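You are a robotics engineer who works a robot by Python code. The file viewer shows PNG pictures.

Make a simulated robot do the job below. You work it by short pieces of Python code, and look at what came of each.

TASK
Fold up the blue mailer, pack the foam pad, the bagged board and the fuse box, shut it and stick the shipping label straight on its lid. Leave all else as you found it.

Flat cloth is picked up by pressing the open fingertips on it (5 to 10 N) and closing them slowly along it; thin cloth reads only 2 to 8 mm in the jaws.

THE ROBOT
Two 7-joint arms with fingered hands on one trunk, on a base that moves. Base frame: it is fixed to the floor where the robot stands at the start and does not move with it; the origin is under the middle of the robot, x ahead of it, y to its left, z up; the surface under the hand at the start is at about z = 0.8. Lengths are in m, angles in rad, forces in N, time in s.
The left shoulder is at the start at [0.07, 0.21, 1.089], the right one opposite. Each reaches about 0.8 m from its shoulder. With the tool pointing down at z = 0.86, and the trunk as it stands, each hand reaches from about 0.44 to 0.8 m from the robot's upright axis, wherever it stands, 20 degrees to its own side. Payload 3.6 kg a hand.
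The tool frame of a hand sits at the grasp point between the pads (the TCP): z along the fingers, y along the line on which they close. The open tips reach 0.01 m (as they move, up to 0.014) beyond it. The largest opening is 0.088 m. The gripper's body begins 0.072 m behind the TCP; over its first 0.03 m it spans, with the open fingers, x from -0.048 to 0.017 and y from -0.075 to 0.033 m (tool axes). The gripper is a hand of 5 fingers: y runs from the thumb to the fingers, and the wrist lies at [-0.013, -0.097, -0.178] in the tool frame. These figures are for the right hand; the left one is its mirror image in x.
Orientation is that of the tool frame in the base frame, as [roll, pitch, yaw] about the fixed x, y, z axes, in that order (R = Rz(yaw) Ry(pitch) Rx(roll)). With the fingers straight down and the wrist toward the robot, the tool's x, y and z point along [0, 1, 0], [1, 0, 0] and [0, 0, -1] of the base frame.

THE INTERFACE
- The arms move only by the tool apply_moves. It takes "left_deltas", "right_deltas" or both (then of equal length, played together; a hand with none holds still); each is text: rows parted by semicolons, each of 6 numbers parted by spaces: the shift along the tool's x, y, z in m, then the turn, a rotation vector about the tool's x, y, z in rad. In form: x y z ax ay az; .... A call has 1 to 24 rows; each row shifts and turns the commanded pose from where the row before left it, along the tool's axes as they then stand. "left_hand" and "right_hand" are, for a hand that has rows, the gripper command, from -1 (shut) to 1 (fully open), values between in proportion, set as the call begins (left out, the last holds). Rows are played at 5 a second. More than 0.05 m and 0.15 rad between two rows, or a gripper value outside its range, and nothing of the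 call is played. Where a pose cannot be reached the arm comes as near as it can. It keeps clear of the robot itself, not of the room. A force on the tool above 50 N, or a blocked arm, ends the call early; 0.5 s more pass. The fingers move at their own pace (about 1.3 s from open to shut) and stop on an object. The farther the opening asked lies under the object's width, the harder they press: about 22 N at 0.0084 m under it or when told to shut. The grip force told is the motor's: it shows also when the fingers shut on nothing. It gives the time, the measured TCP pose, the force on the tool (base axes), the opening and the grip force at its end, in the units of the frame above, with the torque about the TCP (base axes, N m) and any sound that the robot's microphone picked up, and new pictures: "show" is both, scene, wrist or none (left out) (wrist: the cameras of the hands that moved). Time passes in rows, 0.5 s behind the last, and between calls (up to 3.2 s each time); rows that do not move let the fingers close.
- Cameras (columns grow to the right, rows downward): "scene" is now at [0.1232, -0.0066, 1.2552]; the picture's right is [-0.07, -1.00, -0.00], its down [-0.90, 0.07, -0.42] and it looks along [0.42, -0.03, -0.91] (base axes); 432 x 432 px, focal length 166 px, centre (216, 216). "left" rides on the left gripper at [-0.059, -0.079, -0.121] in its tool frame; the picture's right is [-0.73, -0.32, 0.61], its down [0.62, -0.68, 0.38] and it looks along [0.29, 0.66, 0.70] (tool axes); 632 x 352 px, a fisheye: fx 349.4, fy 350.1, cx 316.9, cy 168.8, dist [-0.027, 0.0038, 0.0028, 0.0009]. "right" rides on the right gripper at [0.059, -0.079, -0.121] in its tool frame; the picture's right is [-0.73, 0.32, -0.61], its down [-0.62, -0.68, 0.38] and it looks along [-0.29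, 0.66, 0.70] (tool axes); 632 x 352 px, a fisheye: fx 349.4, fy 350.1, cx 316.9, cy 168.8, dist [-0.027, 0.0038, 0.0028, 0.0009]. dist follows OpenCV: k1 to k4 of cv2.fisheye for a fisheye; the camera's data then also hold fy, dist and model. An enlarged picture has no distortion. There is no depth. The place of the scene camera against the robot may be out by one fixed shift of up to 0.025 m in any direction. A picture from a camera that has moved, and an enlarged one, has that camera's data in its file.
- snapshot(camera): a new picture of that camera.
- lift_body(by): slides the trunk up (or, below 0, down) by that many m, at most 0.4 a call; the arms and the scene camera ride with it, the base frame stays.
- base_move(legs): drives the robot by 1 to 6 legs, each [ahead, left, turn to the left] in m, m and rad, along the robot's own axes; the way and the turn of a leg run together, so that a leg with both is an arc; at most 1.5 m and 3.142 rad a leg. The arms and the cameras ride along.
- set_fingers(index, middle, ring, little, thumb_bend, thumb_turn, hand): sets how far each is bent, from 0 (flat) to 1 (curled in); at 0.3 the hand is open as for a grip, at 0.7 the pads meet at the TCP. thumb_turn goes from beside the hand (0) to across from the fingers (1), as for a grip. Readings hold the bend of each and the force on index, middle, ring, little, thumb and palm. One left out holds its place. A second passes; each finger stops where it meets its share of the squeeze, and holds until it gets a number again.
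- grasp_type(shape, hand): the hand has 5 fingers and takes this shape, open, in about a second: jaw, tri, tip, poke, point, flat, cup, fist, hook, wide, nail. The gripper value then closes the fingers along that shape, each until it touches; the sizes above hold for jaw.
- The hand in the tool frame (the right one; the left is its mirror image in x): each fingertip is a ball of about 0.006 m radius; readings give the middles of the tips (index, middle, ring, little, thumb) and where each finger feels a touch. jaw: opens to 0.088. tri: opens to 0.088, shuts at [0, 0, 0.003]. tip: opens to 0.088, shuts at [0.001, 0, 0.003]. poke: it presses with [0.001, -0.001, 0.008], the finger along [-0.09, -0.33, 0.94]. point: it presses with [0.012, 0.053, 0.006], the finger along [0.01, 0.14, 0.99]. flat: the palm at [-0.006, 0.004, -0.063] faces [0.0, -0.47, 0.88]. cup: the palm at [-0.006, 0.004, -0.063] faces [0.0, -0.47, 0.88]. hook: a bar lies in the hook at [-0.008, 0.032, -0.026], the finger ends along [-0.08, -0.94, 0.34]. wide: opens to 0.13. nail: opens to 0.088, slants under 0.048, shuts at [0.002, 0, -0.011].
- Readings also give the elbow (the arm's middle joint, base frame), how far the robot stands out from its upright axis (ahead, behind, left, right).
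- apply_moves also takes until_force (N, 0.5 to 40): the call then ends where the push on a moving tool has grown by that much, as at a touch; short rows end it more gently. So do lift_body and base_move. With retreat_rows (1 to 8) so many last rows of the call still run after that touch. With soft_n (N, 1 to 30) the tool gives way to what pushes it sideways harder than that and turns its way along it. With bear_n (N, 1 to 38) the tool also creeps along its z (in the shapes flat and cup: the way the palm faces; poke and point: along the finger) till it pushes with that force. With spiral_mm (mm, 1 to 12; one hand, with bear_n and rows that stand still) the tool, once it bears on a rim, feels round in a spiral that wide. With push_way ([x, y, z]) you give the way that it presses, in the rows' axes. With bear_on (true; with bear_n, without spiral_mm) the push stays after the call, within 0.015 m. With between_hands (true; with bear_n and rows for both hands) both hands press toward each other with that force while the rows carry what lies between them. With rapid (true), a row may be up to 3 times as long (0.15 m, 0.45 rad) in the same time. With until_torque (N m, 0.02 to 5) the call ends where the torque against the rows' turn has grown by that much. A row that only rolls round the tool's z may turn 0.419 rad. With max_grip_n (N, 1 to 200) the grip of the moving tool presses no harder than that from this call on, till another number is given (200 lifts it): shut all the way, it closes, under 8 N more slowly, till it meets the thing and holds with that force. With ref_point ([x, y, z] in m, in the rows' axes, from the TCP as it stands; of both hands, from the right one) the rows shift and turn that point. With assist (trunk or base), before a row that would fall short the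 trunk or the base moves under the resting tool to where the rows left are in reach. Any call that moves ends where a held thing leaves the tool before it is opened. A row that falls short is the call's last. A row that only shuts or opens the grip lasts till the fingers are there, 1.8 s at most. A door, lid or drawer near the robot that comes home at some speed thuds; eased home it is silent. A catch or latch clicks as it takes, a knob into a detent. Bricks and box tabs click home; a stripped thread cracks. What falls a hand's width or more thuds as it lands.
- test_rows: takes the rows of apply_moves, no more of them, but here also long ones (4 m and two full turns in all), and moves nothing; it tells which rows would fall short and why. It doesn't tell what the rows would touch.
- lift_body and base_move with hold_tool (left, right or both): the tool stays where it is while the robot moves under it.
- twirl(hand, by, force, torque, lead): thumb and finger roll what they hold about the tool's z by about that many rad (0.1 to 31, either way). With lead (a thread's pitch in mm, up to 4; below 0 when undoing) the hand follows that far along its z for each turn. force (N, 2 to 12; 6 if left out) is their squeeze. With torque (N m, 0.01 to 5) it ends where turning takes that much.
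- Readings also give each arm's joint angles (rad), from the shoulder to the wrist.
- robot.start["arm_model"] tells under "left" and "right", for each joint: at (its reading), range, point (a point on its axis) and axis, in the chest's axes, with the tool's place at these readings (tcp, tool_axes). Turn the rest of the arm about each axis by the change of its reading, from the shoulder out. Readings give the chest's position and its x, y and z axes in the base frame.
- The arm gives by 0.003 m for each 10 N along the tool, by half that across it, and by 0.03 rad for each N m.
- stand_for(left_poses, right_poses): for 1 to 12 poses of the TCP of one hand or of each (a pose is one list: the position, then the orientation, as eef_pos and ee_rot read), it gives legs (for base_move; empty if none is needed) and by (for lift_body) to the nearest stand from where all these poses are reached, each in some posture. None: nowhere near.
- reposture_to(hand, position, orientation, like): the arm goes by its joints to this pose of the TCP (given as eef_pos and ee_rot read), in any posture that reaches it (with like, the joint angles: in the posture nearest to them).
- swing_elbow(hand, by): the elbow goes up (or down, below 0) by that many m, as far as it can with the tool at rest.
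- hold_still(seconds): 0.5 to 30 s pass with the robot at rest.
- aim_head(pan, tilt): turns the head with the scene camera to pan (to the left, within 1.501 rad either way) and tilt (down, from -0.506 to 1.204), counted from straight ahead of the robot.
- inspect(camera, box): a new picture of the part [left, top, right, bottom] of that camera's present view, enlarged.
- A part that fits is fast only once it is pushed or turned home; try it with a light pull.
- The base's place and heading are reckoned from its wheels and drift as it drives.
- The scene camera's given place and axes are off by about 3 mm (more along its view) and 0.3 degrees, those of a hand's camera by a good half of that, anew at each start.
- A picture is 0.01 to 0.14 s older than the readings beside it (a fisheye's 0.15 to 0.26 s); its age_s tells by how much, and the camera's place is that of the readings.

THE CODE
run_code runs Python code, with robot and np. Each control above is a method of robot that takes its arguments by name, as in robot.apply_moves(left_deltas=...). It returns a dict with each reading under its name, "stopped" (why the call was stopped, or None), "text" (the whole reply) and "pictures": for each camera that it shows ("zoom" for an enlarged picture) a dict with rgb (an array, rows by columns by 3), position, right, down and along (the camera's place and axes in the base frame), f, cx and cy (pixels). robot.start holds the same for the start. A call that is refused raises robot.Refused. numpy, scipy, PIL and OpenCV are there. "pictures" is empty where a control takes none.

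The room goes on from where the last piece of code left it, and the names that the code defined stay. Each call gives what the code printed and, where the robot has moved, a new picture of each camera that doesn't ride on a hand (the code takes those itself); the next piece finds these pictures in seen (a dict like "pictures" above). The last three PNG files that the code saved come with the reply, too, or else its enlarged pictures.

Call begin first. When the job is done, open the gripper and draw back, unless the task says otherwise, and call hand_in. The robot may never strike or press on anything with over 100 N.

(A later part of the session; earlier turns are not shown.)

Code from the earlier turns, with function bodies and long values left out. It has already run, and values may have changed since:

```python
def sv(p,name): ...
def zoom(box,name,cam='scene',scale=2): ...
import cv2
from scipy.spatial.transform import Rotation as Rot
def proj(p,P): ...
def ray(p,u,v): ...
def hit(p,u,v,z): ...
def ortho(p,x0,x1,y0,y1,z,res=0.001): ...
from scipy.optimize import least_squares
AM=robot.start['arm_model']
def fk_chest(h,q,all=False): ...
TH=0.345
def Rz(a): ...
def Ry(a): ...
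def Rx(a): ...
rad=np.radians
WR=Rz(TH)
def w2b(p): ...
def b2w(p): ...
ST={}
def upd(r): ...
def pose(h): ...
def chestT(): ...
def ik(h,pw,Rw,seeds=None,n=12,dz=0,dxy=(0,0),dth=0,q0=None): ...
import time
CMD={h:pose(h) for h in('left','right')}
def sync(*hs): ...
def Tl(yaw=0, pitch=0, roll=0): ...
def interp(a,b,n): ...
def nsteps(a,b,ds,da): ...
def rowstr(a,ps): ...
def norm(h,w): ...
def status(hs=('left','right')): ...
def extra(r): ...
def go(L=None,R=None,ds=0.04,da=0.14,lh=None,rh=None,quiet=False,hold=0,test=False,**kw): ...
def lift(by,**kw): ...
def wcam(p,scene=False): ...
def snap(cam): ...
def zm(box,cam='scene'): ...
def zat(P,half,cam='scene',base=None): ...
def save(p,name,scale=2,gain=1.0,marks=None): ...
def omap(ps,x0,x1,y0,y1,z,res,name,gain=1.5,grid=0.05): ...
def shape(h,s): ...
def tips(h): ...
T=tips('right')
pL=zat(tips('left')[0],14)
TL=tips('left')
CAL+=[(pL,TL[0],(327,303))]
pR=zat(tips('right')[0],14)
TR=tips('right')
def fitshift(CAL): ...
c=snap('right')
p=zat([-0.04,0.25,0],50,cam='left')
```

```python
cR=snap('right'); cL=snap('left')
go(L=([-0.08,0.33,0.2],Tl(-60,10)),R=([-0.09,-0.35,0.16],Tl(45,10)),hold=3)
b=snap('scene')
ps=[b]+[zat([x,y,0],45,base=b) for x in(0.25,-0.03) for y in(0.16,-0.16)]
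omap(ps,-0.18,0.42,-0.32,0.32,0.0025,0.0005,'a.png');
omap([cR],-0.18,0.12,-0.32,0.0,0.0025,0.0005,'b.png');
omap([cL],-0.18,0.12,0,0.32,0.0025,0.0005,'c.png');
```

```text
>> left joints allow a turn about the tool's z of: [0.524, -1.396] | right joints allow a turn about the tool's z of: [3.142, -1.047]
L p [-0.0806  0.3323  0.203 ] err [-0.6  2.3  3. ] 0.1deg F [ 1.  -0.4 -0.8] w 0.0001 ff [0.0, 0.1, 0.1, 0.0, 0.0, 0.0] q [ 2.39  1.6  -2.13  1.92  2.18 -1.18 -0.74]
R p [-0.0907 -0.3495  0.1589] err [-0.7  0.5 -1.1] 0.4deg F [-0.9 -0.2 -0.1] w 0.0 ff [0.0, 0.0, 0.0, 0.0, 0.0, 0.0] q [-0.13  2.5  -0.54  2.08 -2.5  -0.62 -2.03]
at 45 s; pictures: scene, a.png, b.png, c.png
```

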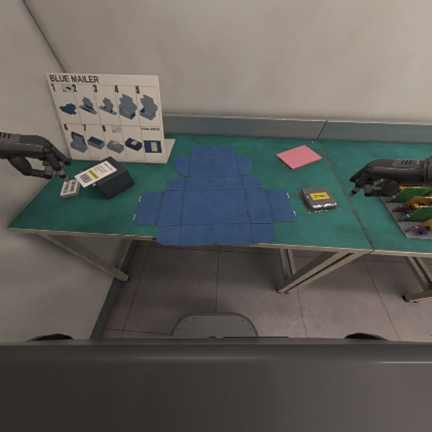

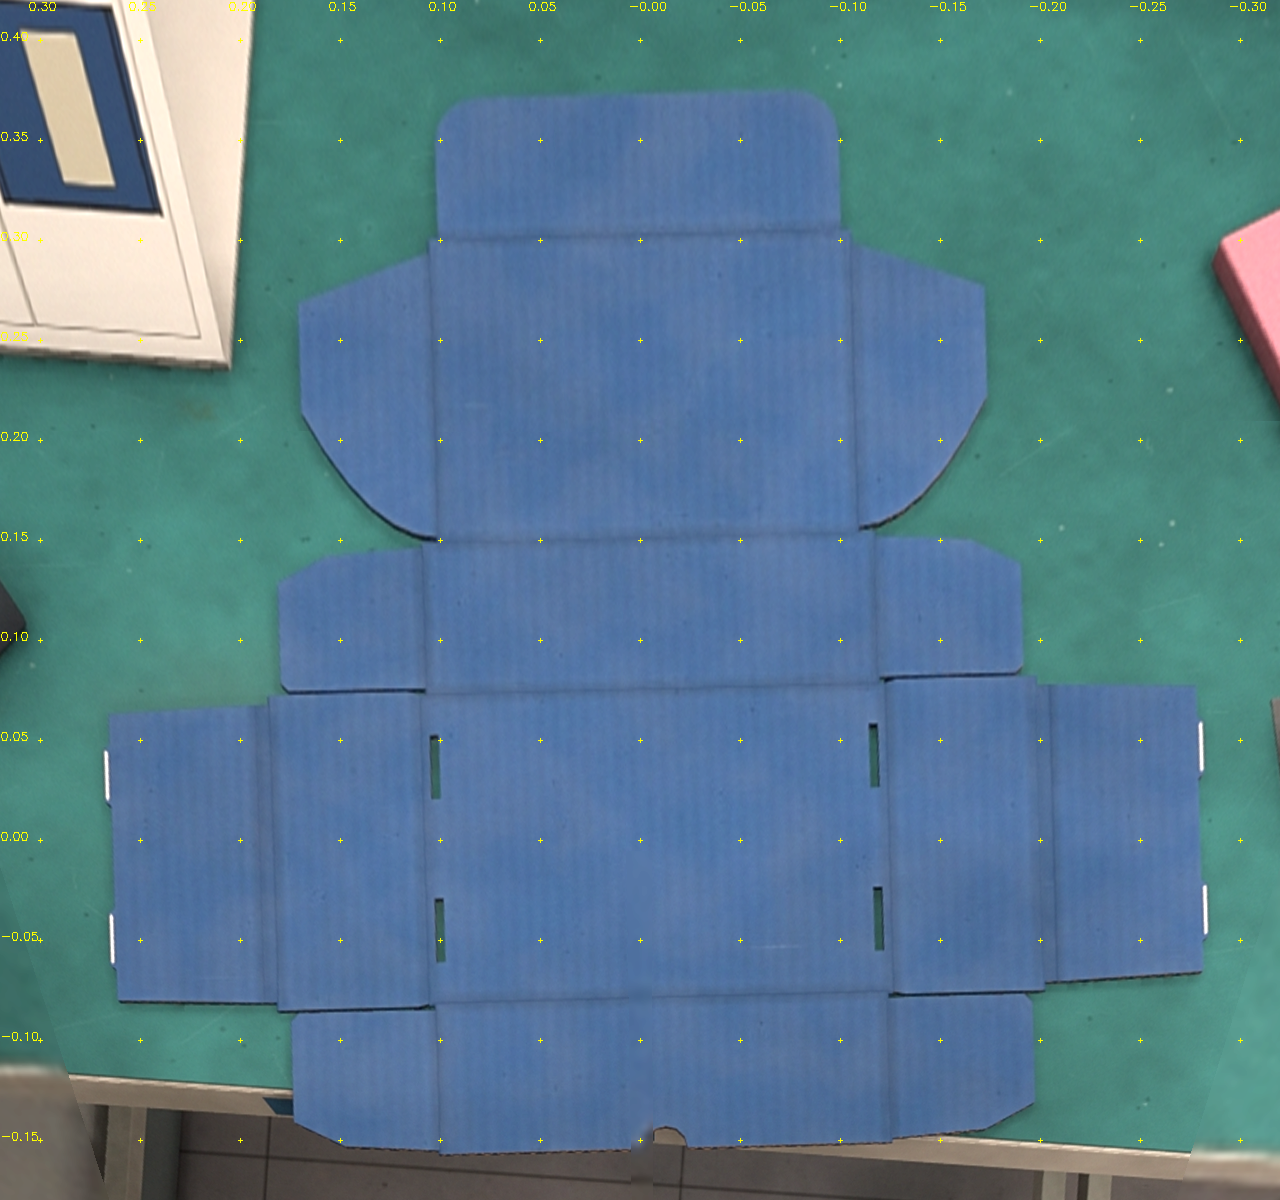

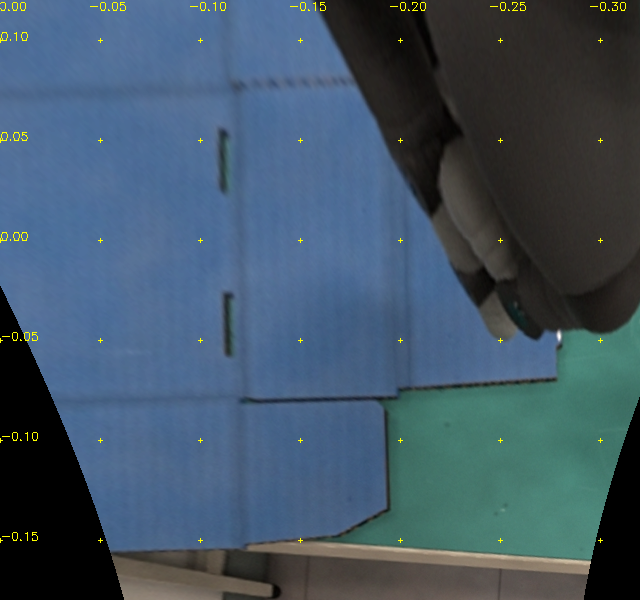

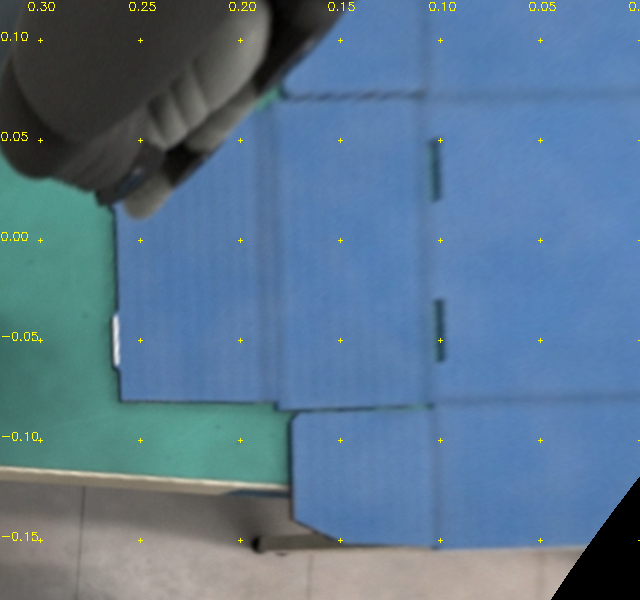

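```python
BOX=np.array([-0.002,-0.009,rad(1.5)])
def B(x,y=None,z=None):
    p=np.array([x,y,z],float) if y is not None else np.asarray(x,float)
    return p@Rz(BOX[2]).T+np.array([BOX[0],BOX[1],0])
def Binv(p): return (np.asarray(p,float)-np.array([BOX[0],BOX[1],0]))@Rz(BOX[2])
def TB(yaw=0,pitch=0,roll=0): return Rz(BOX[2])@Tl(yaw,pitch,roll)
# fast ik
AX={h:np.array(AM[h]['axis'])/np.linalg.norm(AM[h]['axis'],axis=1)[:,None] for h in AM}
PT={h:np.array(AM[h]['point']) for h in AM}; RG={h:np.array(AM[h]['range']) for h in AM}
def skew(a): return np.array([[0,-a[2],a[1]],[a[2],0,-a[0]],[-a[1],a[0],0]])
KK={h:[(skew(a),skew(a)@skew(a)) for a in AX[h]] for h in AM}
def fkJ(h,q):
    R=np.eye(3); t=np.zeros(3); ps=np.zeros((7,3)); ax=np.zeros((7,3))
    for i in range(7):
        ps[i]=R@PT[h][i]+t; ax[i]=R@AX[h][i]; d=q[i]-AM[h]['at'][i]
        Ri=np.eye(3)+np.sin(d)*KK[h][i][0]+(1-np.cos(d))*KK[h][i][1]
        t=R@(PT[h][i]-Ri@PT[h][i])+t; R=R@Ri
    P=R@np.array(AM[h]['tcp'])+t
    return P,R@np.array(AM[h]['tool_axes']).T,np.vstack([np.cross(ax,P-ps).T,ax.T]),ps
def ik1(h,P,R,q,it=40):
    lo,hi=RG[h][:,0]+0.05,RG[h][:,1]-0.05; hi=hi.copy(); hi[3]=2.42; q=np.clip(q,lo,hi)
    for k in range(it):
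        p,r,J,ps=fkJ(h,q); e=np.r_[(P-p)*4,cv2.Rodrigues(R@r.T)[0].ravel()]
        if np.linalg.norm(e)<3e-3: return q,ps
        J=J.copy(); J[:3]*=4
        for _ in range(2):
            dq=J.T@np.linalg.solve(J@J.T+1e-3*np.eye(6),e)
            blk=((q<=lo)&(dq<0))|((q>=hi)&(dq>0))
            if not blk.any(): break
            J[:,blk]=0
        q=np.clip(q+dq*min(1,0.5/max(np.abs(dq).max(),1e-9)),lo,hi)
    return None
SEEDS=[np.array(s) for s in [[2.2,1.5,-2.2,2,2.1,-0.9,-0.8],[2,0.8,-2,2.1,1,-1.1,1.5],[-0.3,2.2,-0.2,2.2,-2.4,-0.1,-2.2],[0.8,1.9,-0.6,2.3,-1.7,0.6,-2.6],[0.8,0.8,-0.8,1.8,0.5,-0.8,1.2],[0.8,0.8,-0.8,1.8,-2.3,0.8,-1.8],[0.5,0.4,0,1.5,0,0,0]]]
def ikw(h,pw,Rw,dz=0,dx=0,dy=0,seeds=None,first=True):
    c,C=chestT(); c=c+WR@np.array([dx,dy,dz]); P=C.T@(w2b(pw)-c); R=C.T@WR@Rw; out=[]
    for s in (seeds if seeds is not None else SEEDS):
        o=ik1(h,P,R,np.array(s,float))
        if o is not None:
            out.append((o[0],b2w(o[1]@C.T+c)))
            if first: break
    return out
t=time.time()
xs=np.arange(-0.25,0.36,0.05)
print(xs)
for dz in (0,0.12,0.25):
  for yaw,pitch in [(0,0),(0,30),(45,0),(90,0),(90,30),(135,0),(-45,0)]:
    print(dz,yaw,pitch,' | '.join(''.join('#' if ikw('right',[x,y,0.02],Tl(yaw,pitch),dz) else '.' for x in xs) for y in (0.1,-0.05,-0.2)))
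print(time.time()-t)
```

```text
[-0.25 -0.2  -0.15 -0.1  -0.05 -0.    0.05  0.1   0.15  0.2   0.25  0.3   0.35]
0 0 0 .########.... | ...#######... | ....#######..
0 0 30 ##########... | ...########.. | ....########.
0 45 0 #########.... | ...#######... | ...#######...
0 90 0 ########..... | .#######..... | .#######.....
0 90 30 ########..... | .#######..... | #######......
0 135 0 ######....... | ######....... | ######.......
0 -45 0 ............. | .########.... | ...#######...
0.12 0 0 ########..... | ##########... | ..########...
0.12 0 30 #########.... | ##########... | ###########..
0.12 45 0 ########..... | .########.... | .########....
0.12 90 0 #######...... | ########..... | ########.....
0.12 90 30 #######...... | #######...... | ######.......
0.12 135 0 #####........ | ######....... | ######.......
0.12 -45 0 ............. | .########.... | .##.######...
0.25 0 0 #######...... | ########..... | #########....
0.25 0 30 #######...... | #########.... | #########....
0.25 45 0 #######...... | ########..... | ########.....
0.25 90 0 ######....... | ######....... | ######.......
0.25 90 30 #####........ | #####........ | #####........
0.25 135 0 ####......... | #####........ | #####........
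0.25 -45 0 ............. | #######...... | ########.....
45.57008504867554
at 45 s; pictures: none, as the robot has not moved
```

```python
lift(0.12)
def fingers(h,v):
    r=upd(robot.set_fingers(hand=h,**dict(zip(['index','middle','ring','little','thumb_bend','thumb_turn'],v)))); extra(r); return r
def TP(h,tip,R,k=0): return (np.asarray(tip,float)-R@np.array(OFF[h] if k==0 else ST[h+'_fingertips'][k]),R)
OFF={}
def setoff(h): OFF[h]=np.array(ST[h+'_fingertips'][0]); print(h,'tips',ST[h+'_fingertips'],ST[h+'_bend'])
fingers('left',[0.05,1,1,1,0.9,0.5]); upd(robot.hold_still(seconds=0.8)); setoff('left'); setoff('right')
RH=TB(70,10); RL=TB(-20,0)
go(R=TP('right',B(0.03,-0.03,0.1),RH),L=TP('left',B(-0.18,0.09,0.1),RL),test=True)
go(R=TP('right',B(0.03,-0.03,0.1),RH),L=TP('left',B(-0.18,0.09,0.1),RL))
go(R=TP('right',B(0.03,-0.03,0.02),RH),L=TP('left',B(-0.18,0.09,0.01),RL),hold=2)
def press(h,n,rows=6,**kw):
    r=upd(robot.apply_moves(**{h+'_deltas':'; '.join(['0 0 0 0 0 0']*rows)},bear_n=n,bear_on=True,**kw)); extra(r); sync(h); status([h]); return r
go(R=TP('right',B(0.03,-0.03,0.0),RH),until_force=3,ds=0.01)
press('right',8); print(tips('right')[0])
save(zat(B(-0.1,0.03,0),50),'a.png',gain=1.5,marks=list(tips('left')))
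```

```text
left tips [[-0.0052, 0.029, 0.0076], [0.0081, -0.0054, -0.0478], [0.0203, -0.0081, -0.0522], [0.0308, -0.0086, -0.0555], [-0.0272, 0.0213, -0.0186]] [0.44, 1.0, 1.0, 1.0, 0.95, 0.73]
right tips [[0.0024, 0.0001, 0.0023], [-0.0073, -0.0031, -0.04], [-0.0213, -0.0057, -0.0468], [-0.0317, -0.0064, -0.0519], [0.0051, -0.0031, -0.034]] [0.71, 0.93, 0.95, 0.96, 1.0, 1.0]
left hand would fall short: row 5, 6, 7, 8, 9, 10 (row 5: joint 4 at its end (1 is at the shoulder); short by 0.019 m and 0.035 rad; the last pose is in reach with the trunk moved by 0.1 m; with assist the robot looks for a place from which the rows are in reach)
right hand would fall short: row 9, 10 (row 9: joint 1, 2, 5 at its end (1 is at the shoulder); short by 0.029 m and 0.035 rad; another posture of the arm reaches the last pose; with assist the robot looks for a place from which the rows are in reach)
left fingertips at the last pose, as now bent (base frame): [[0.127, -0.14, 0.901], [0.091, -0.128, 0.956], [0.089, -0.115, 0.96], [0.088, -0.105, 0.964], [0.119, -0.162, 0.927]]
right fingertips at the last pose, as now bent (base frame): [[0.366, -0.177, 0.903], [0.376, -0.187, 0.944], [0.389, -0.191, 0.95], [0.399, -0.192, 0.955], [0.363, -0.186, 0.938]]
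  >> left hand out of reach, approached as far as the arm can: row 5 (row 5: joint 4 at its end (1 is at the shoulder); short by 0.015 m and 0.035 rad) | left joints allow a turn about the tool's z of: [2.618, 0.0] | right joints allow a turn about the tool's z of: [2.269, -0.698]
L p [-0.1388  0.2249  0.2217] err [ 71.3 134.5 114.1] 23.4deg F [ 0.8 -0.2  0. ] w 0.0276 ff [0.1, 0.0, 0.0, 0.0, 0.1, 0.0] q [ 2.05  1.65 -2.11  2.52  1.37 -0.83  0.21]
R p [-0.0305 -0.1952  0.194 ] err [ -61.4 -155.7   91.8] 13.3deg F [-0.7 -0.8 -0.1] w 0.0 ff [0.0, 0.0, 0.1, 0.1, 0.1, 0.0] q [-0.7   2.42  0.16  2.04 -2.42 -0.26 -2.14]
  >> left joints allow a turn about the tool's z of: [0.0, -0.175] | right joints allow a turn about the tool's z of: [0.175, -0.698]
L p [-0.1367  0.2149  0.1334] err [ 73.5 124.5 115.8] 23.4deg F [0.1 0.3 0.3] w 0.044 ff [0.0, 0.0, 0.1, 0.0, 0.1, 0.0] q [ 1.81  1.52 -2.27  2.44  0.91 -0.56  0.46]
R p [-0.0315 -0.1938  0.1108] err [ -62.4 -154.3   88.6] 13.3deg F [-0.6 -1.   0.1] w 0.0 ff [0.0, 0.0, 0.1, 0.0, 0.1, 0.0] q [-1.06  2.28  0.39  1.96 -2.45 -0.13 -2.31]
  >> right joints allow a turn about the tool's z of: [0.0, -0.698]
R p [-0.0294 -0.1929  0.0916] err [ -60.3 -153.5   89.4] 13.3deg F [0.1 0.6 0. ] w 0.0 ff [0.0, 0.1, 0.0, 0.0, 0.0, 0.0] q [-1.16  2.26  0.44  1.92 -2.46 -0.12 -2.35]
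  >> right joints allow a turn about the tool's z of: [0.0, -0.524]
R p [-0.0305 -0.1978  0.0736] err [0. 0. 0.] 0.0deg F [-0.4 -0.2 -0.8] w 0.0 ff [0.0, 0.0, 0.1, 0.1, 0.1, 0.0] q [-1.18  2.32  0.39  1.88 -2.08 -0.19 -2.71]
[-0.0323 -0.1962  0.0713]
at 55 s; pictures: scene, a.png
```

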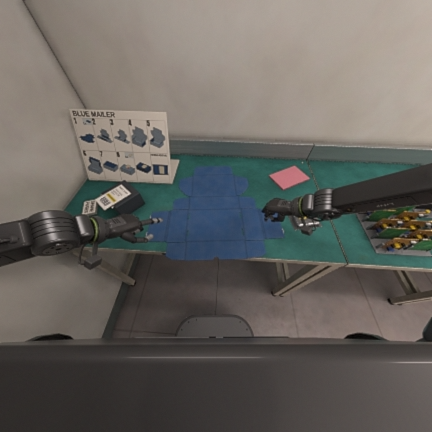

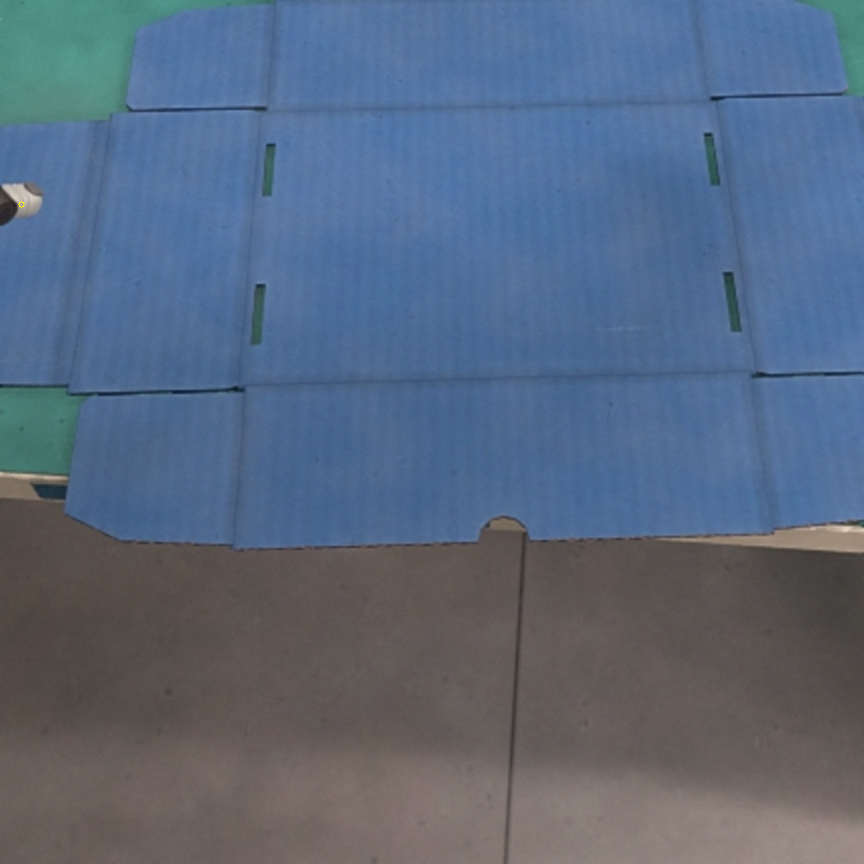

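```python
class Abort(Exception): pass
def extra(r):
    ls=[l for l in r['text'].split('\n') if not any(l.startswith(k) for k in ('left_','right_','time_s','trunk travel','robot x','stands out','chest ','head pan','left joints allow','right joints allow'))]
    if ls: print('  >>',' | '.join(ls))
def go(L=None,R=None,ds=0.04,da=0.14,lh=None,rh=None,quiet=False,hold=0,test=False,check=True,**kw):
    W={'left':norm('left',L),'right':norm('right',R)}; hs=[h for h in W if W[h]]
    m=max(len(W[h]) for h in hs)
    for h in hs: W[h]=W[h]+[W[h][-1]]*(m-len(W[h]))
    path={h:[] for h in hs}; cur={h:CMD[h] for h in hs}
    for i in range(m):
        n=max(nsteps(cur[h],W[h][i],ds,da) for h in hs)
        for h in hs: path[h]+=interp(cur[h],W[h][i],n); cur[h]=W[h][i]
    for h in hs: path[h]+=[path[h][-1]]*hold
    N=len(path[hs[0]]); r=None
    if test or check:
        idx=sorted(set(np.linspace(0,N-1,min(N,24)).round().astype(int)))
        r=robot.test_rows(**{h+'_deltas':rowstr(CMD[h],[path[h][i] for i in idx]) for h in hs})
        txt=' | '.join(l for l in r['text'].split('\n') if 'fingertips at' not in l)
        if test: print('TEST',txt); return 'short' not in txt
        if 'short' in txt: print('TEST',txt); raise Abort('would fall short')
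    for s in range(0,N,24):
        a={h+'_deltas':rowstr(CMD[h],path[h][s:s+24]) for h in hs}
        if lh is not None: a['left_hand']=lh
        if rh is not None: a['right_hand']=rh
        r=upd(robot.apply_moves(**a,**kw)); extra(r)
        for h in hs: CMD[h]=path[h][s:s+24][-1]
        if r['stopped'] or 'out of reach' in r['text']:
            if not quiet: status(hs)
            sync(*hs)
            if r['stopped'] and 'as was asked' in r['stopped']: return r
            raise Abort('stopped')
    if not quiet: status(hs)
    return r
def repost(h,pr,like=None):
    p,R=pr; kw={} if like is None else {'like':[float(v) for v in like]}
    r=upd(robot.reposture_to(hand=h,position=w2b(p).tolist(),orientation=Rot.from_matrix(WR@R).as_euler('xyz').tolist(),**kw)); extra(r)
    upd(robot.hold_still(seconds=0.5)); sync(h); status([h])
sync(); print(ST['left_bend'],ST['left_fingertips'])
lift(0.1)
print([(q.round(2)) for q,ps in ikw('right',[-0.03,-0.2,0.2],Tl(60,10),first=False)])
repost('right',([-0.03,-0.2,0.2],Tl(60,10)),like=[2.0,1.5,-2.1,1.9,2.0,-0.9,-0.6])
print(ST['left_bend'],ST['left_fingertips'])
```

```text
[0.05, 1.0, 1.0, 1.0, 0.95, 0.6] [[-0.0087, 0.0761, -0.0149], [0.0081, -0.0054, -0.0478], [0.0203, -0.0081, -0.0522], [0.0308, -0.0086, -0.0555], [-0.0342, 0.0218, -0.0224]]
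[array([ 1.76,  1.09, -2.31,  1.9 ,  2.19, -0.26, -0.88]), array([ 1.89,  1.01, -2.5 ,  1.9 , -0.55,  0.19,  1.93]), array([-1.1 ,  2.29,  0.37,  1.9 , -2.5 , -0.2 , -2.29]), array([ 1.01,  1.18, -1.38,  1.9 ,  1.69, -0.58, -0.57]), array([ 0.74,  1.14, -1.04,  1.9 ,  1.59, -0.7 , -0.56])]
R p [-0.03   -0.2003  0.2003] err [0. 0. 0.] 0.0deg F [ 0.2 -0.3 -0.5] w 0.0 ff [0.0, 0.1, 0.0, 0.1, 0.1, 0.0] q [ 1.6   1.14 -2.09  1.91  1.96 -0.34 -0.7 ]
[0.05, 1.0, 1.0, 1.0, 0.95, 0.6] [[-0.0087, 0.0761, -0.0149], [0.0081, -0.0054, -0.0478], [0.0203, -0.0081, -0.0522], [0.0308, -0.0086, -0.0555], [-0.0342, 0.0218, -0.0224]]
at 62 s; pictures: scene
```

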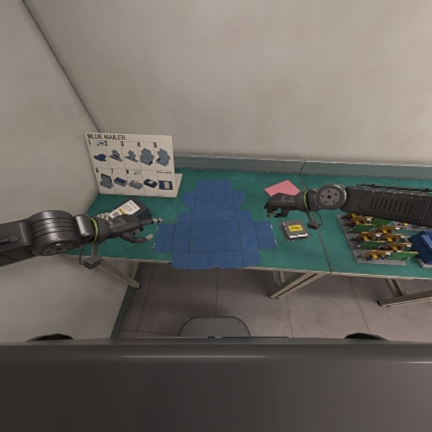

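```python
setoff('left')
RH=TB(60,10); RL=TB(-20,0)
go(R=TP('right',B(0.03,-0.03,0.08),RH),L=TP('left',B(-0.18,0.09,0.08),RL))
go(R=TP('right',B(0.03,-0.03,0.02),RH),L=TP('left',B(-0.18,0.09,0.01),RL),hold=2)
go(R=TP('right',B(0.03,-0.03,0.0),RH),until_force=3,ds=0.01)
press('right',8); print(tips('right')[0])
save(zat(B(-0.1,0.03,0),40),'a.png',gain=1.5,marks=list(tips('left')))
```

```text
left tips [[-0.0087, 0.0761, -0.0149], [0.0081, -0.0054, -0.0478], [0.0203, -0.0081, -0.0522], [0.0308, -0.0086, -0.0555], [-0.0342, 0.0218, -0.0224]] [0.05, 1.0, 1.0, 1.0, 0.95, 0.6]
L p [-0.252   0.1083  0.071 ] err [ 1.7 -0.3  5.9] 0.4deg F [ 0.2 -0.7  0.1] w 0.0448 ff [0.1, 0.1, 0.0, 0.0, 0.0, 0.1] q [ 0.78  0.86 -2.06  2.38 -0.27 -1.35  1.65]
R p [ 0.0333 -0.0402  0.0808] err [ 2.6 -0.4 -1.4] 0.4deg F [ 0.   0.1 -0.1] w 0.0 ff [0.0, 0.1, 0.1, 0.0, 0.0, 0.0] q [ 1.35  0.48 -2.14  1.4   1.91 -0.07 -0.49]
L p [-0.253  0.109 -0.003] err [0.7 0.3 1.9] 0.2deg F [ 0.2  0.2 -0.4] w 0.0448 ff [0.0, 0.1, 0.0, 0.1, 0.1, 0.0] q [ 0.68  0.78 -2.06  2.1  -0.37 -1.2   1.75]
R p [ 0.0342 -0.0413  0.0192] err [ 3.5 -1.5 -3. ] 0.4deg F [ 0.4 -0.1  0.3] w 0.0 ff [0.0, 0.0, 0.1, 0.0, 0.0, 0.1] q [ 1.01  0.45 -1.78  1.16  1.93 -0.22 -0.83]
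  >> stopped in row 2 (right hand): the force on the tool changed by as much as was asked; the commanded pose now lies on the row's line, as far along as the tool got
R p [ 0.0328 -0.0414  0.0109] err [ 2.2 -1.7  8.7] 0.4deg F [-0.1 -0.2  0.4] w 0.0 ff [0.4, 0.0, 0.0, 0.1, 0.0, 0.0] q [ 0.97  0.44 -1.73  1.13  1.94 -0.24 -0.87]
R p [ 0.0326 -0.0419  0.0111] err [0. 0. 0.] 0.0deg F [-0.1  1.6  8.5] w 0.0 ff [8.0, 0.1, 0.0, 0.0, 0.0, 0.0] q [ 0.96  0.44 -1.72  1.13  1.94 -0.24 -0.89]
[ 0.0317 -0.0397  0.0081]
at 68 s; pictures: scene, a.png
```

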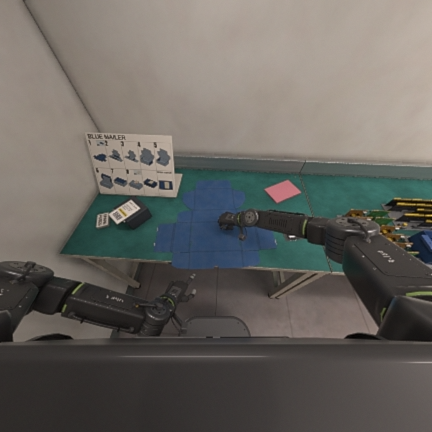

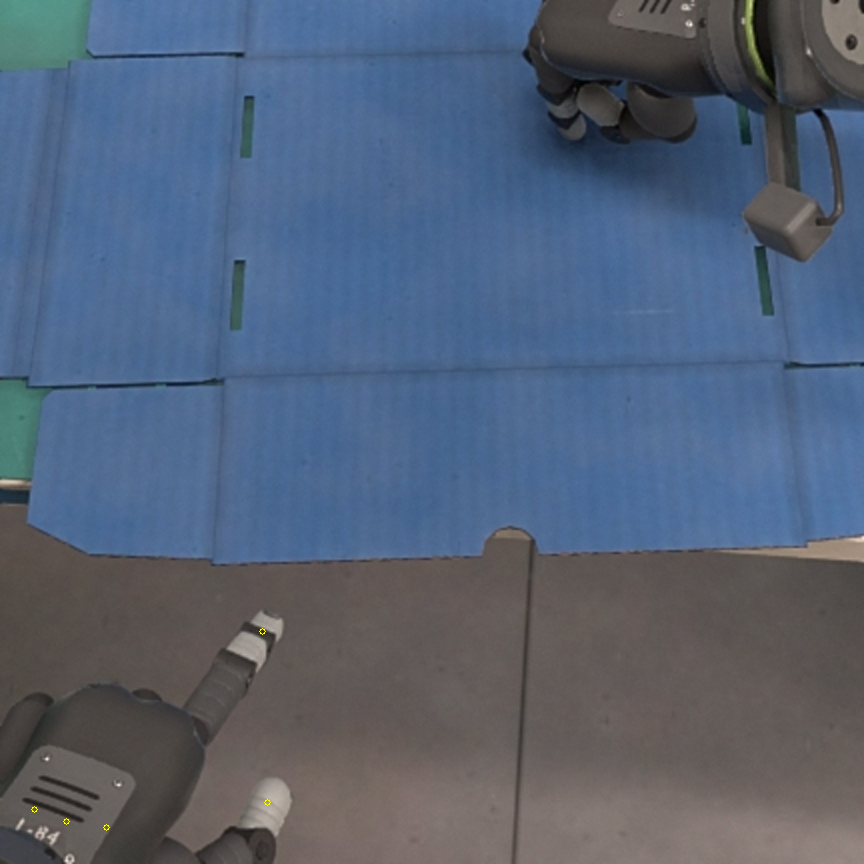

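```python
def arcF(phi,r=0.058,off=0.009,y=0.09):
    a=rad(phi); return B(-0.077-r*np.cos(a)-off*np.sin(a), y, 0.002+r*np.sin(a)-off*np.cos(a))
go(L=[TP('left',B(-0.175,0.09,-0.016),RL),TP('left',B(-0.143,0.09,-0.016),RL)],ds=0.015,hold=1)
go(L=[TP('left',B(-0.143,0.09,0.012),RL),TP('left',arcF(30),RL)],ds=0.008,hold=3)
print(ST['left_mean force']); status(['right'])
save(zat(B(-0.1,0.03,0),40),'a.png',gain=1.5,marks=list(tips('left')))
go(L=[TP('left',arcF(p),RL) for p in range(40,91,10)],hold=3)
print(ST['left_mean force']); status(['right'])
save(zat(B(-0.1,0.03,0),40),'b.png',gain=1.5,marks=list(tips('left')))
go(L=[TP('left',B(-0.17,0.09,0.06),RL)],ds=0.015,hold=4)
save(snap('left'),'c.png',gain=1.3)
```

```text
L p [-0.2164  0.1101 -0.0283] err [0.3 0.5 2.6] 0.3deg F [-2.4  0.5 -2.7] w 0.0485 ff [3.2, 0.0, 0.0, 0.0, 0.0, 0.0] q [ 0.72  0.74 -2.03  1.95 -0.32 -1.07  1.77]
L p [-0.2052  0.1119  0.0098] err [0.2 2.  1.5] 0.2deg F [-4.7  1.1 -2.5] w 0.0486 ff [4.1, 0.1, 0.1, 0.1, 0.0, 0.2] q [ 0.78  0.8  -2.    2.09 -0.24 -1.12  1.69]
[-4.24, -1.17, -2.0]
R p [ 0.0326 -0.0403  0.0167] err [0.  1.6 5.6] 0.2deg F [3.9 2.4 6.9] w 0.0 ff [7.5, 0.1, 0.0, 0.0, 0.0, 0.1] q [ 0.98  0.44 -1.74  1.14  1.93 -0.24 -0.86]
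L p [-0.1596  0.1127  0.0473] err [0.1 1.6 2.2] 0.5deg F [-5.5  1.8 -2.4] w 0.0457 ff [5.4, 0.0, 0.1, 0.0, 0.1, 0.1] q [ 0.94  0.82 -1.98  2.14 -0.05 -1.09  1.61]
[-5.7, 0.72, -2.17]
R p [ 0.0343 -0.0405  0.018 ] err [1.8 1.4 6.9] 0.1deg F [4.5 1.7 6.7] w 0.0 ff [7.5, 0.1, 0.0, 0.0, 0.0, 0.0] q [ 1.    0.44 -1.76  1.15  1.92 -0.23 -0.83]
L p [-0.244   0.1112  0.0484] err [-0.3  2.2  3.3] 0.3deg F [-0.5  0.4  0.2] w 0.0505 ff [0.1, 0.1, 0.0, 0.0, 0.1, 0.0] q [ 0.77  0.85 -2.05  2.28 -0.28 -1.27  1.67]
at 77 s; pictures: scene, a.png, b.png, c.png
```

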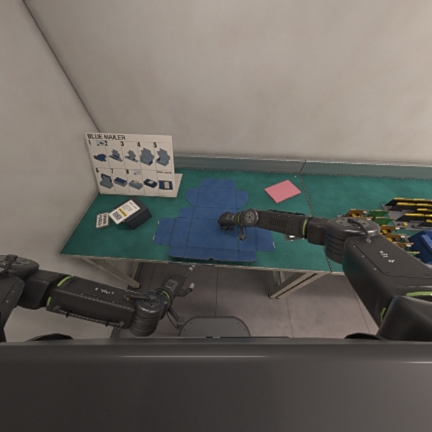

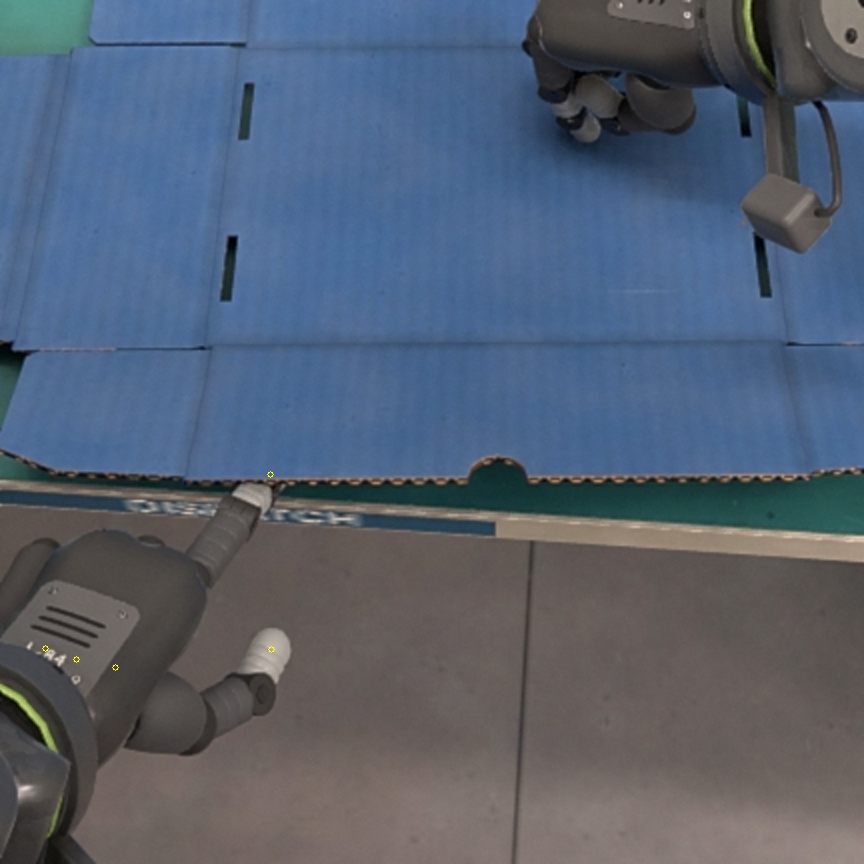

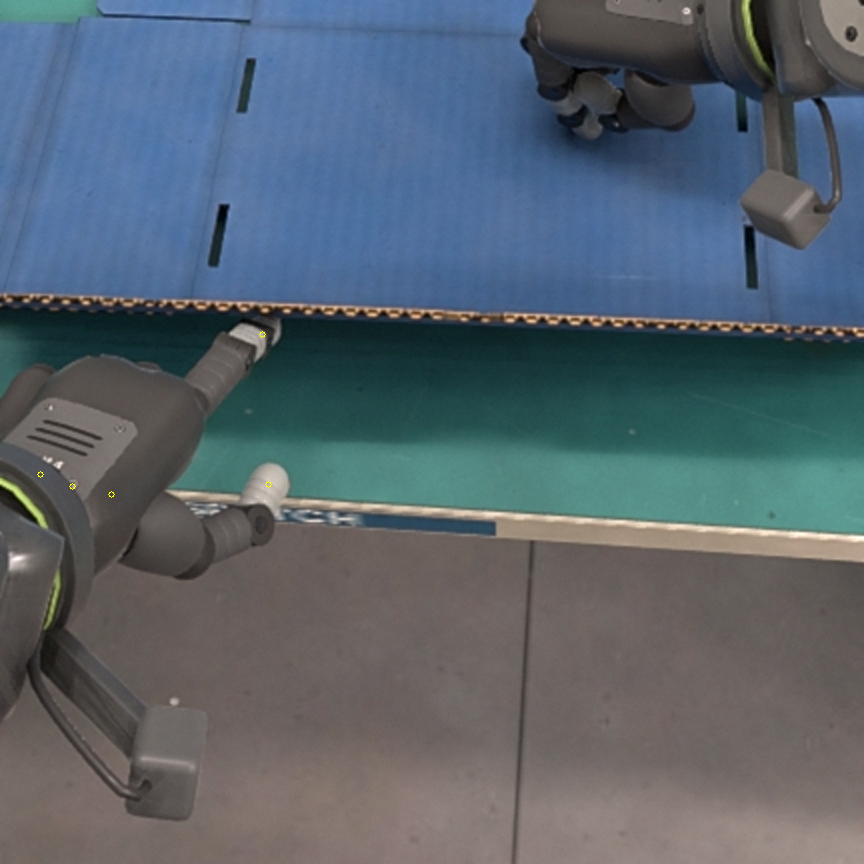

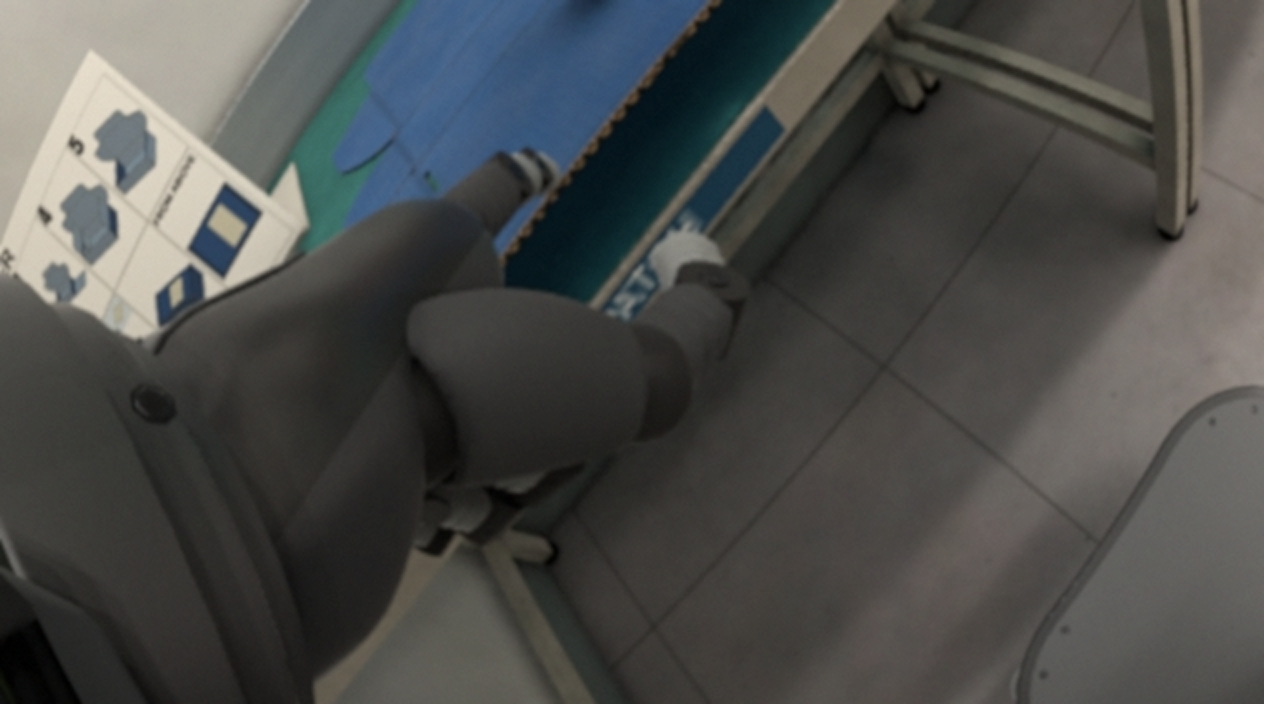

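```python
ANG=dict(F=0,K=0,FL=0,FR=0,KL=0,KR=0,SL=0,SR=0,IL=0,IR=0,LID=0,WL=0,WR=0,T=0)
HX,HY,HW=0.077,0.1155,0.075; Z0=0.0012
def panels(A=None):
    A={**ANG,**(A or {})}; out={}
    ez=np.array([0,0,1.])
    def child(o,u,v,n,ang):  # u outward, v along hinge, n inside normal
        a=rad(ang); return (o,np.cos(a)*u+np.sin(a)*n,v,np.cos(a)*n-np.sin(a)*u)
    ex=np.array([1.,0,0]); ey=np.array([0,1.,0]); O=np.array([0,0,Z0])
    fr={}
    fr['base']=(O,ex,ey,ez)
    fr['F']=child(O-HX*ex,-ex,ey,ez,A['F']); fr['K']=child(O+HX*ex,ex,ey,ez,A['K'])
    for w in 'FK':
        o,u,v,n=fr[w]
        for s,sg in(('L',1),('R',-1)): fr[w+s]=child(o+sg*0.113*v,sg*v,u,n,A[w+s])
    for s,sg in(('L',1),('R',-1)):
        fr['S'+s]=child(O+sg*HY*ey,sg*ey,ex,ez,A['S'+s]); o,u,v,n=fr['S'+s]
        fr['P'+s]=child(o+HW*u,u,v,n,A['I'+s]/2); o,u,v,n=fr['P'+s]
        fr['I'+s]=child(o+0.007*u,u,v,n,A['I'+s]/2)
    o,u,v,n=fr['K']; fr['LID']=child(o+HW*u,u,v,n,A['LID']); o,u,v,n=fr['LID']
    fr['T']=child(o+0.151*u,u,v,n,A['T'])
    for s,sg in(('L',1),('R',-1)): fr['W'+s]=child(o+sg*0.105*v,sg*v,u,n,A['W'+s])
    return fr
def rect(a,b,c,d): return [(a,c),(b,c),(b,d),(a,d),(a,c)]
EAR=[(0,0.002),(0.067,0.002),(0.071,0.006),(0.071,0.057),(0.048,0.07),(0,0.073),(0,0.002)]
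WING=[(0,0.001),(0.02,0.008),(0.04,0.026),(0.066,0.066),(0.066,0.122),(0,0.145),(0,0.001)]
OUT=dict(base=rect(-HX,HX,-HY,HY),F=rect(0,HW,-0.113,0.113),K=rect(0,HW,-0.113,0.113),FL=EAR,FR=EAR,KL=EAR,KR=EAR,SL=rect(0,HW,-0.078,0.078),SR=rect(0,HW,-0.078,0.078),
 IL=[(0,-0.074),(0.072,-0.071),(0.072,0.071),(0,0.074),(0,-0.074)],LID=rect(0,0.151,-0.105,0.105),T=[(0,-0.101),(0.055,-0.101),(0.07,-0.085),(0.07,0.085),(0.055,0.101),(0,0.101)],WL=WING,WR=WING)
OUT['IR']=OUT['IL']
def PP(name,a,b,c=0,A=None):
    o,u,v,n=panels(A)[name]; return B(o+a*u+b*v+c*n)
def wire(A=None,names=None):
    fr=panels(A); L=[]
    for k in (names or OUT):
        o,u,v,n=fr[k]; L.append(B(np.array([o+a*u+b*v for a,b in OUT[k]])))
    for sx in(1,-1):
        for sy in(1,-1): L.append(B(np.array([[a*sx,b*sy,0.002] for a,b in rect(0.025,0.057,0.1075,0.1115)])))
    return L
def px(p,uv,scale=2): return (np.array(uv,float)+0.5)/scale-0.5
def fit(obs,free):
    # obs: (pic,(u,v) in the 2x picture,panel,a,b); free: names of angles or 'box'
    global BOX
    b0=BOX.copy(); names=[f for f in free if f!='box']; nb=3 if 'box' in free else 0
    def f(x):
        global BOX
        if nb: BOX=x[:3]
        A=dict(zip(names,x[nb:]*100)); 
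        return np.concatenate([(proj(p,PP(k,a,b,0.001 if k=='base' else 0,A))-px(p,uv))/p['f']*np.linalg.norm(p['position'])*1000 for p,uv,k,a,b in obs])
    o=least_squares(f,np.r_[b0[:nb],[ANG[n]/100 for n in names]])
    BOX=o.x[:3].copy() if nb else b0
    for n,v in zip(names,o.x[nb:]): ANG[n]=v*100
    print('BOX',BOX[:2].round(4),round(np.degrees(BOX[2]),1),{n:round(ANG[n],1) for n in names},'res mm',o.fun.round(1))
p1=zat(B(0,0,0),55); save(p1,'a.png',gain=1.5)
```

```text
at 77 s; pictures: a.png
```

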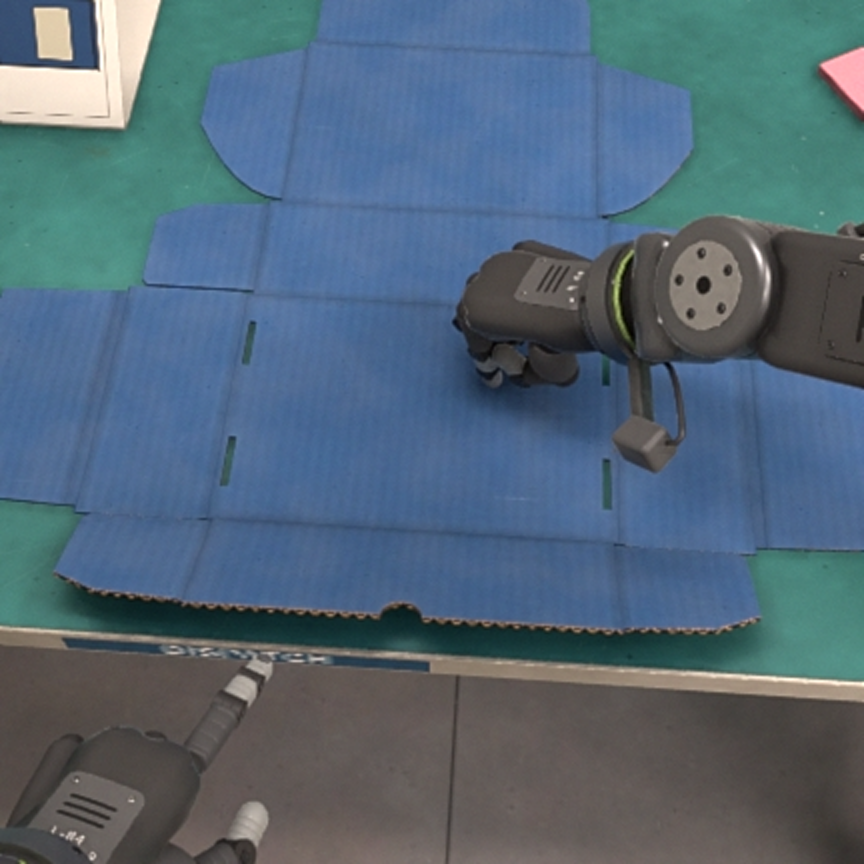

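```python
SLOT={'LB':(0.041,0.1095),'LF':(-0.041,0.1095),'RB':(0.041,-0.1095),'RF':(-0.041,-0.1095)}
def so(p,**k): return [(p,uv,'base')+SLOT[n] for n,uv in k.items()]
fit(so(p1,LB=(249,343),LF=(229,461),RF=(607,484))+[(p1,(181,601),'F',0.075,0.113),(p1,(622,632),'F',0.075,-0.113)],['box','F'])
save(p1,'a.png',gain=1.5,marks=wire())
```

```text
BOX [ 0.0116 -0.0015] -4.1 {'F': np.float64(30.9)} res mm [ 0.7 -0.5 -0.2  0.1 -0.2  0.3 -0.4  0.5  0.2 -0.5]
at 77 s; pictures: a.png
```

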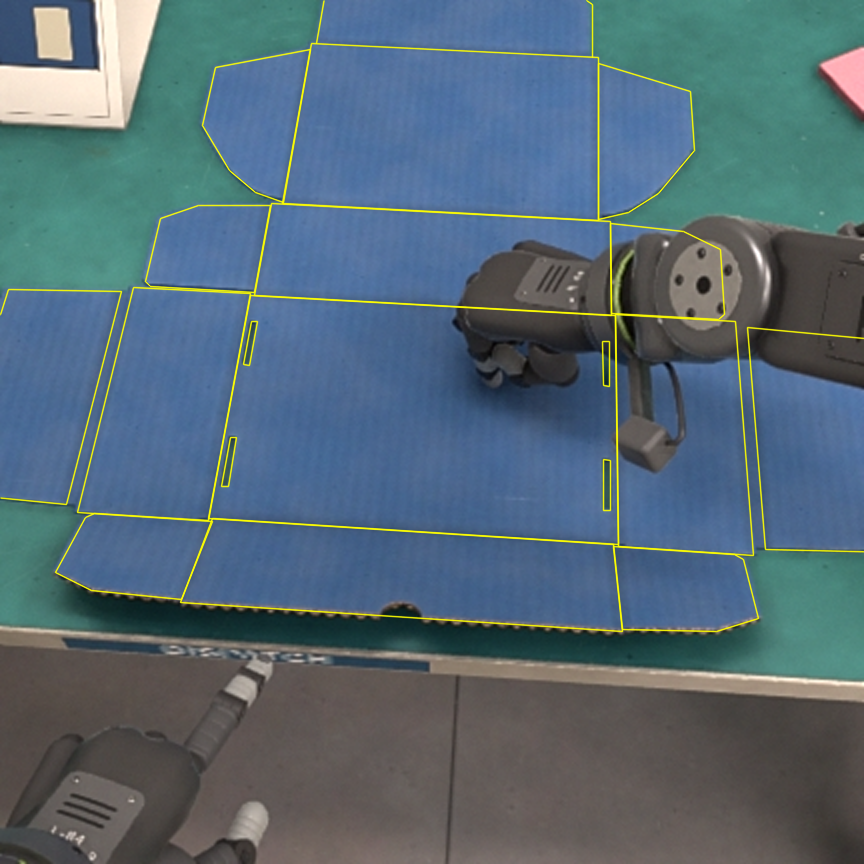

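```python
def up(h,dz,**kw):
    p,R=CMD[h]; return go(**{h[0].upper():(p+[0,0,dz],R)},**kw)
sync(); up('right',0.06,ds=0.02)
go(R=([0.0,-0.25,0.16],Tl(80,5)),L=([-0.14,0.2,0.14],Tl(-60,5)))
shape('left','poke'); fingers('right',[0.05,1,1,1,1,1])
def drive(a,l=0,t=0,**kw):
    r=upd(robot.base_move(legs=[[a,l,t]],**kw)); extra(r); upd(robot.hold_still(seconds=0.5)); sync(); print('robot',b2w(np.r_[ST['robot x, y, heading'][:2],0.8]),ST['robot x, y, heading'][2]-TH); return r
drive(0.12)
upd(robot.hold_still(seconds=2)); setoff('left'); setoff('right'); status()
p1=zat(B(0.05,0,0),60); save(p1,'a.png',gain=1.5,marks=wire())
```

```text
R p [ 0.0324 -0.0418  0.0709] err [0.8 1.9 0.5] 0.1deg F [0.3 0.6 0.4] w 0.0 ff [0.0, 0.0, 0.0, 0.0, 0.0, 0.1] q [ 1.26  0.5  -2.02  1.37  1.78 -0.13 -0.44]
L p [-0.1391  0.1993  0.1391] err [ 0.9 -0.7 -0.9] 0.2deg F [-0.5 -0.2  0.1] w 0.0505 ff [0.0, 0.1, 0.0, 0.1, 0.0, 0.0] q [ 1.69  1.2  -2.51  2.16  0.72 -0.16  0.4 ]
R p [ 0.0021 -0.2473  0.1563] err [ 2.1  2.7 -3.7] 0.3deg F [-1.3  0.5 -0.1] w 0.0 ff [0.0, 0.1, 0.1, 0.0, 0.1, 0.0] q [ 1.16  1.01 -1.57  1.45  2.17 -0.87 -1.35]
robot [-0.3858 -0.0047  0.    ] -0.0010000000000000009
left tips [[-0.0016, 0.0004, 0.0035], [0.0065, -0.0025, -0.0397], [0.022, -0.0063, -0.0467], [0.0312, -0.0072, -0.0515], [-0.0053, -0.0019, -0.0341]] [0.71, 0.93, 0.95, 0.96, 1.0, 1.0]
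right tips [[0.0091, 0.0778, -0.0172], [-0.0074, -0.0062, -0.0486], [-0.0201, -0.0088, -0.0524], [-0.0311, -0.0077, -0.0566], [0.0091, 0.03, -0.0281]] [0.03, 1.0, 1.0, 1.0, 1.0, 0.93]
L p [-0.0185  0.1972  0.1378] err [ 0.2  0.  -0.2] 0.1deg F [-0.2  0.4 -0.3] w 0.0 ff [0.0, 0.0, 0.0, 0.0, 0.1, 0.0] q [ 1.69  1.2  -2.51  2.16  0.72 -0.16  0.4 ]
R p [ 0.1221 -0.2499  0.157 ] err [ 0.2  0.  -0.2] 0.0deg F [ 0.  -0.9  0.4] w 0.034 ff [0.0, 0.0, 0.0, 0.0, 0.0, 0.1] q [ 1.16  1.01 -1.57  1.45  2.17 -0.87 -1.35]
at 88 s; pictures: scene, a.png
```

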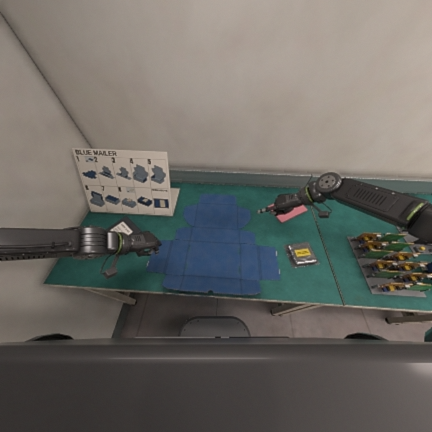

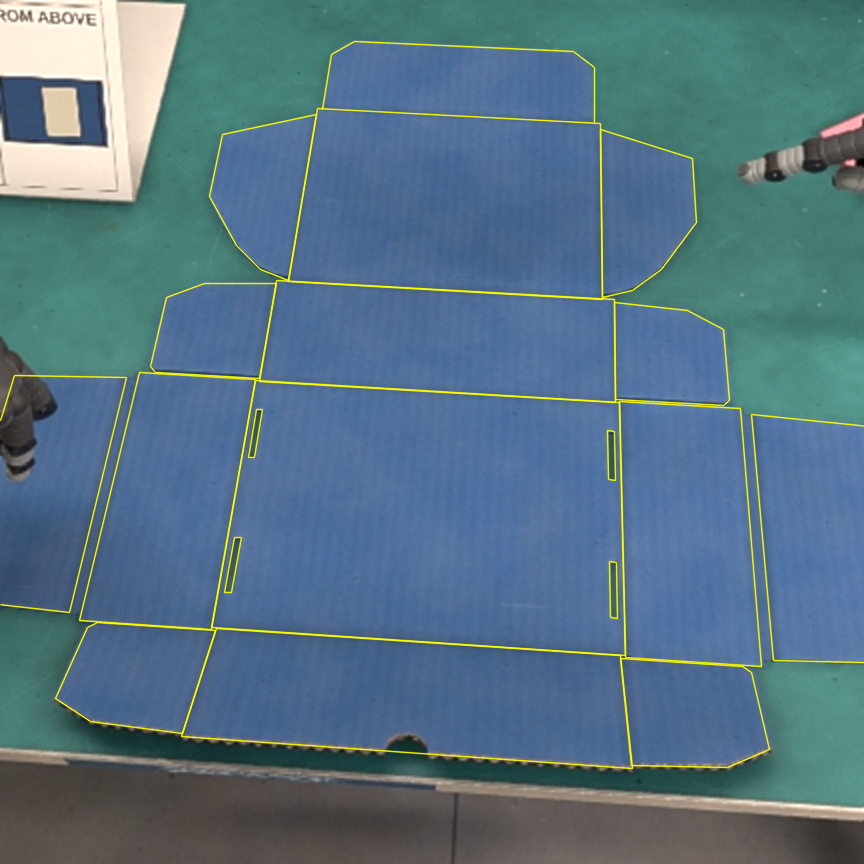

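```python
RL=TB(-70,0)
go(L=[TP('left',B(-0.125,0.04,0.12),RL),TP('left',B(-0.125,0.04,0.05),RL)],hold=1)
go(L=[TP('left',B(-0.131,0.04,0.03),RL),TP('left',B(-0.135,0.04,0.011),RL)],ds=0.006,hold=3)
print(ST['left_mean force'])
p1=zat(B(0.05,0,0),60); save(p1,'a.png',gain=1.5,marks=wire())
save(snap('right'),'b.png',gain=1.3)
```

```text
L p [-0.1075  0.0503  0.0525] err [ 1.3  2.1 -1. ] 0.1deg F [0.6 0.1 0. ] w 0.0 ff [0.0, 0.0, 0.0, 0.0, 0.0, 0.0] q [ 0.98  0.78 -2.03  2.12  0.28 -0.58  0.63]
L p [-0.1176  0.0506  0.0152] err [1.1 1.7 0.7] 0.2deg F [ 0.8 -0.1  2.1] w 0.0 ff [2.0, 0.0, 0.0, 0.0, 0.0, 0.0] q [ 0.88  0.75 -2.02  2.01  0.17 -0.52  0.67]
[0.38, -0.06, 2.42]
at 93 s; pictures: scene, a.png, b.png
```

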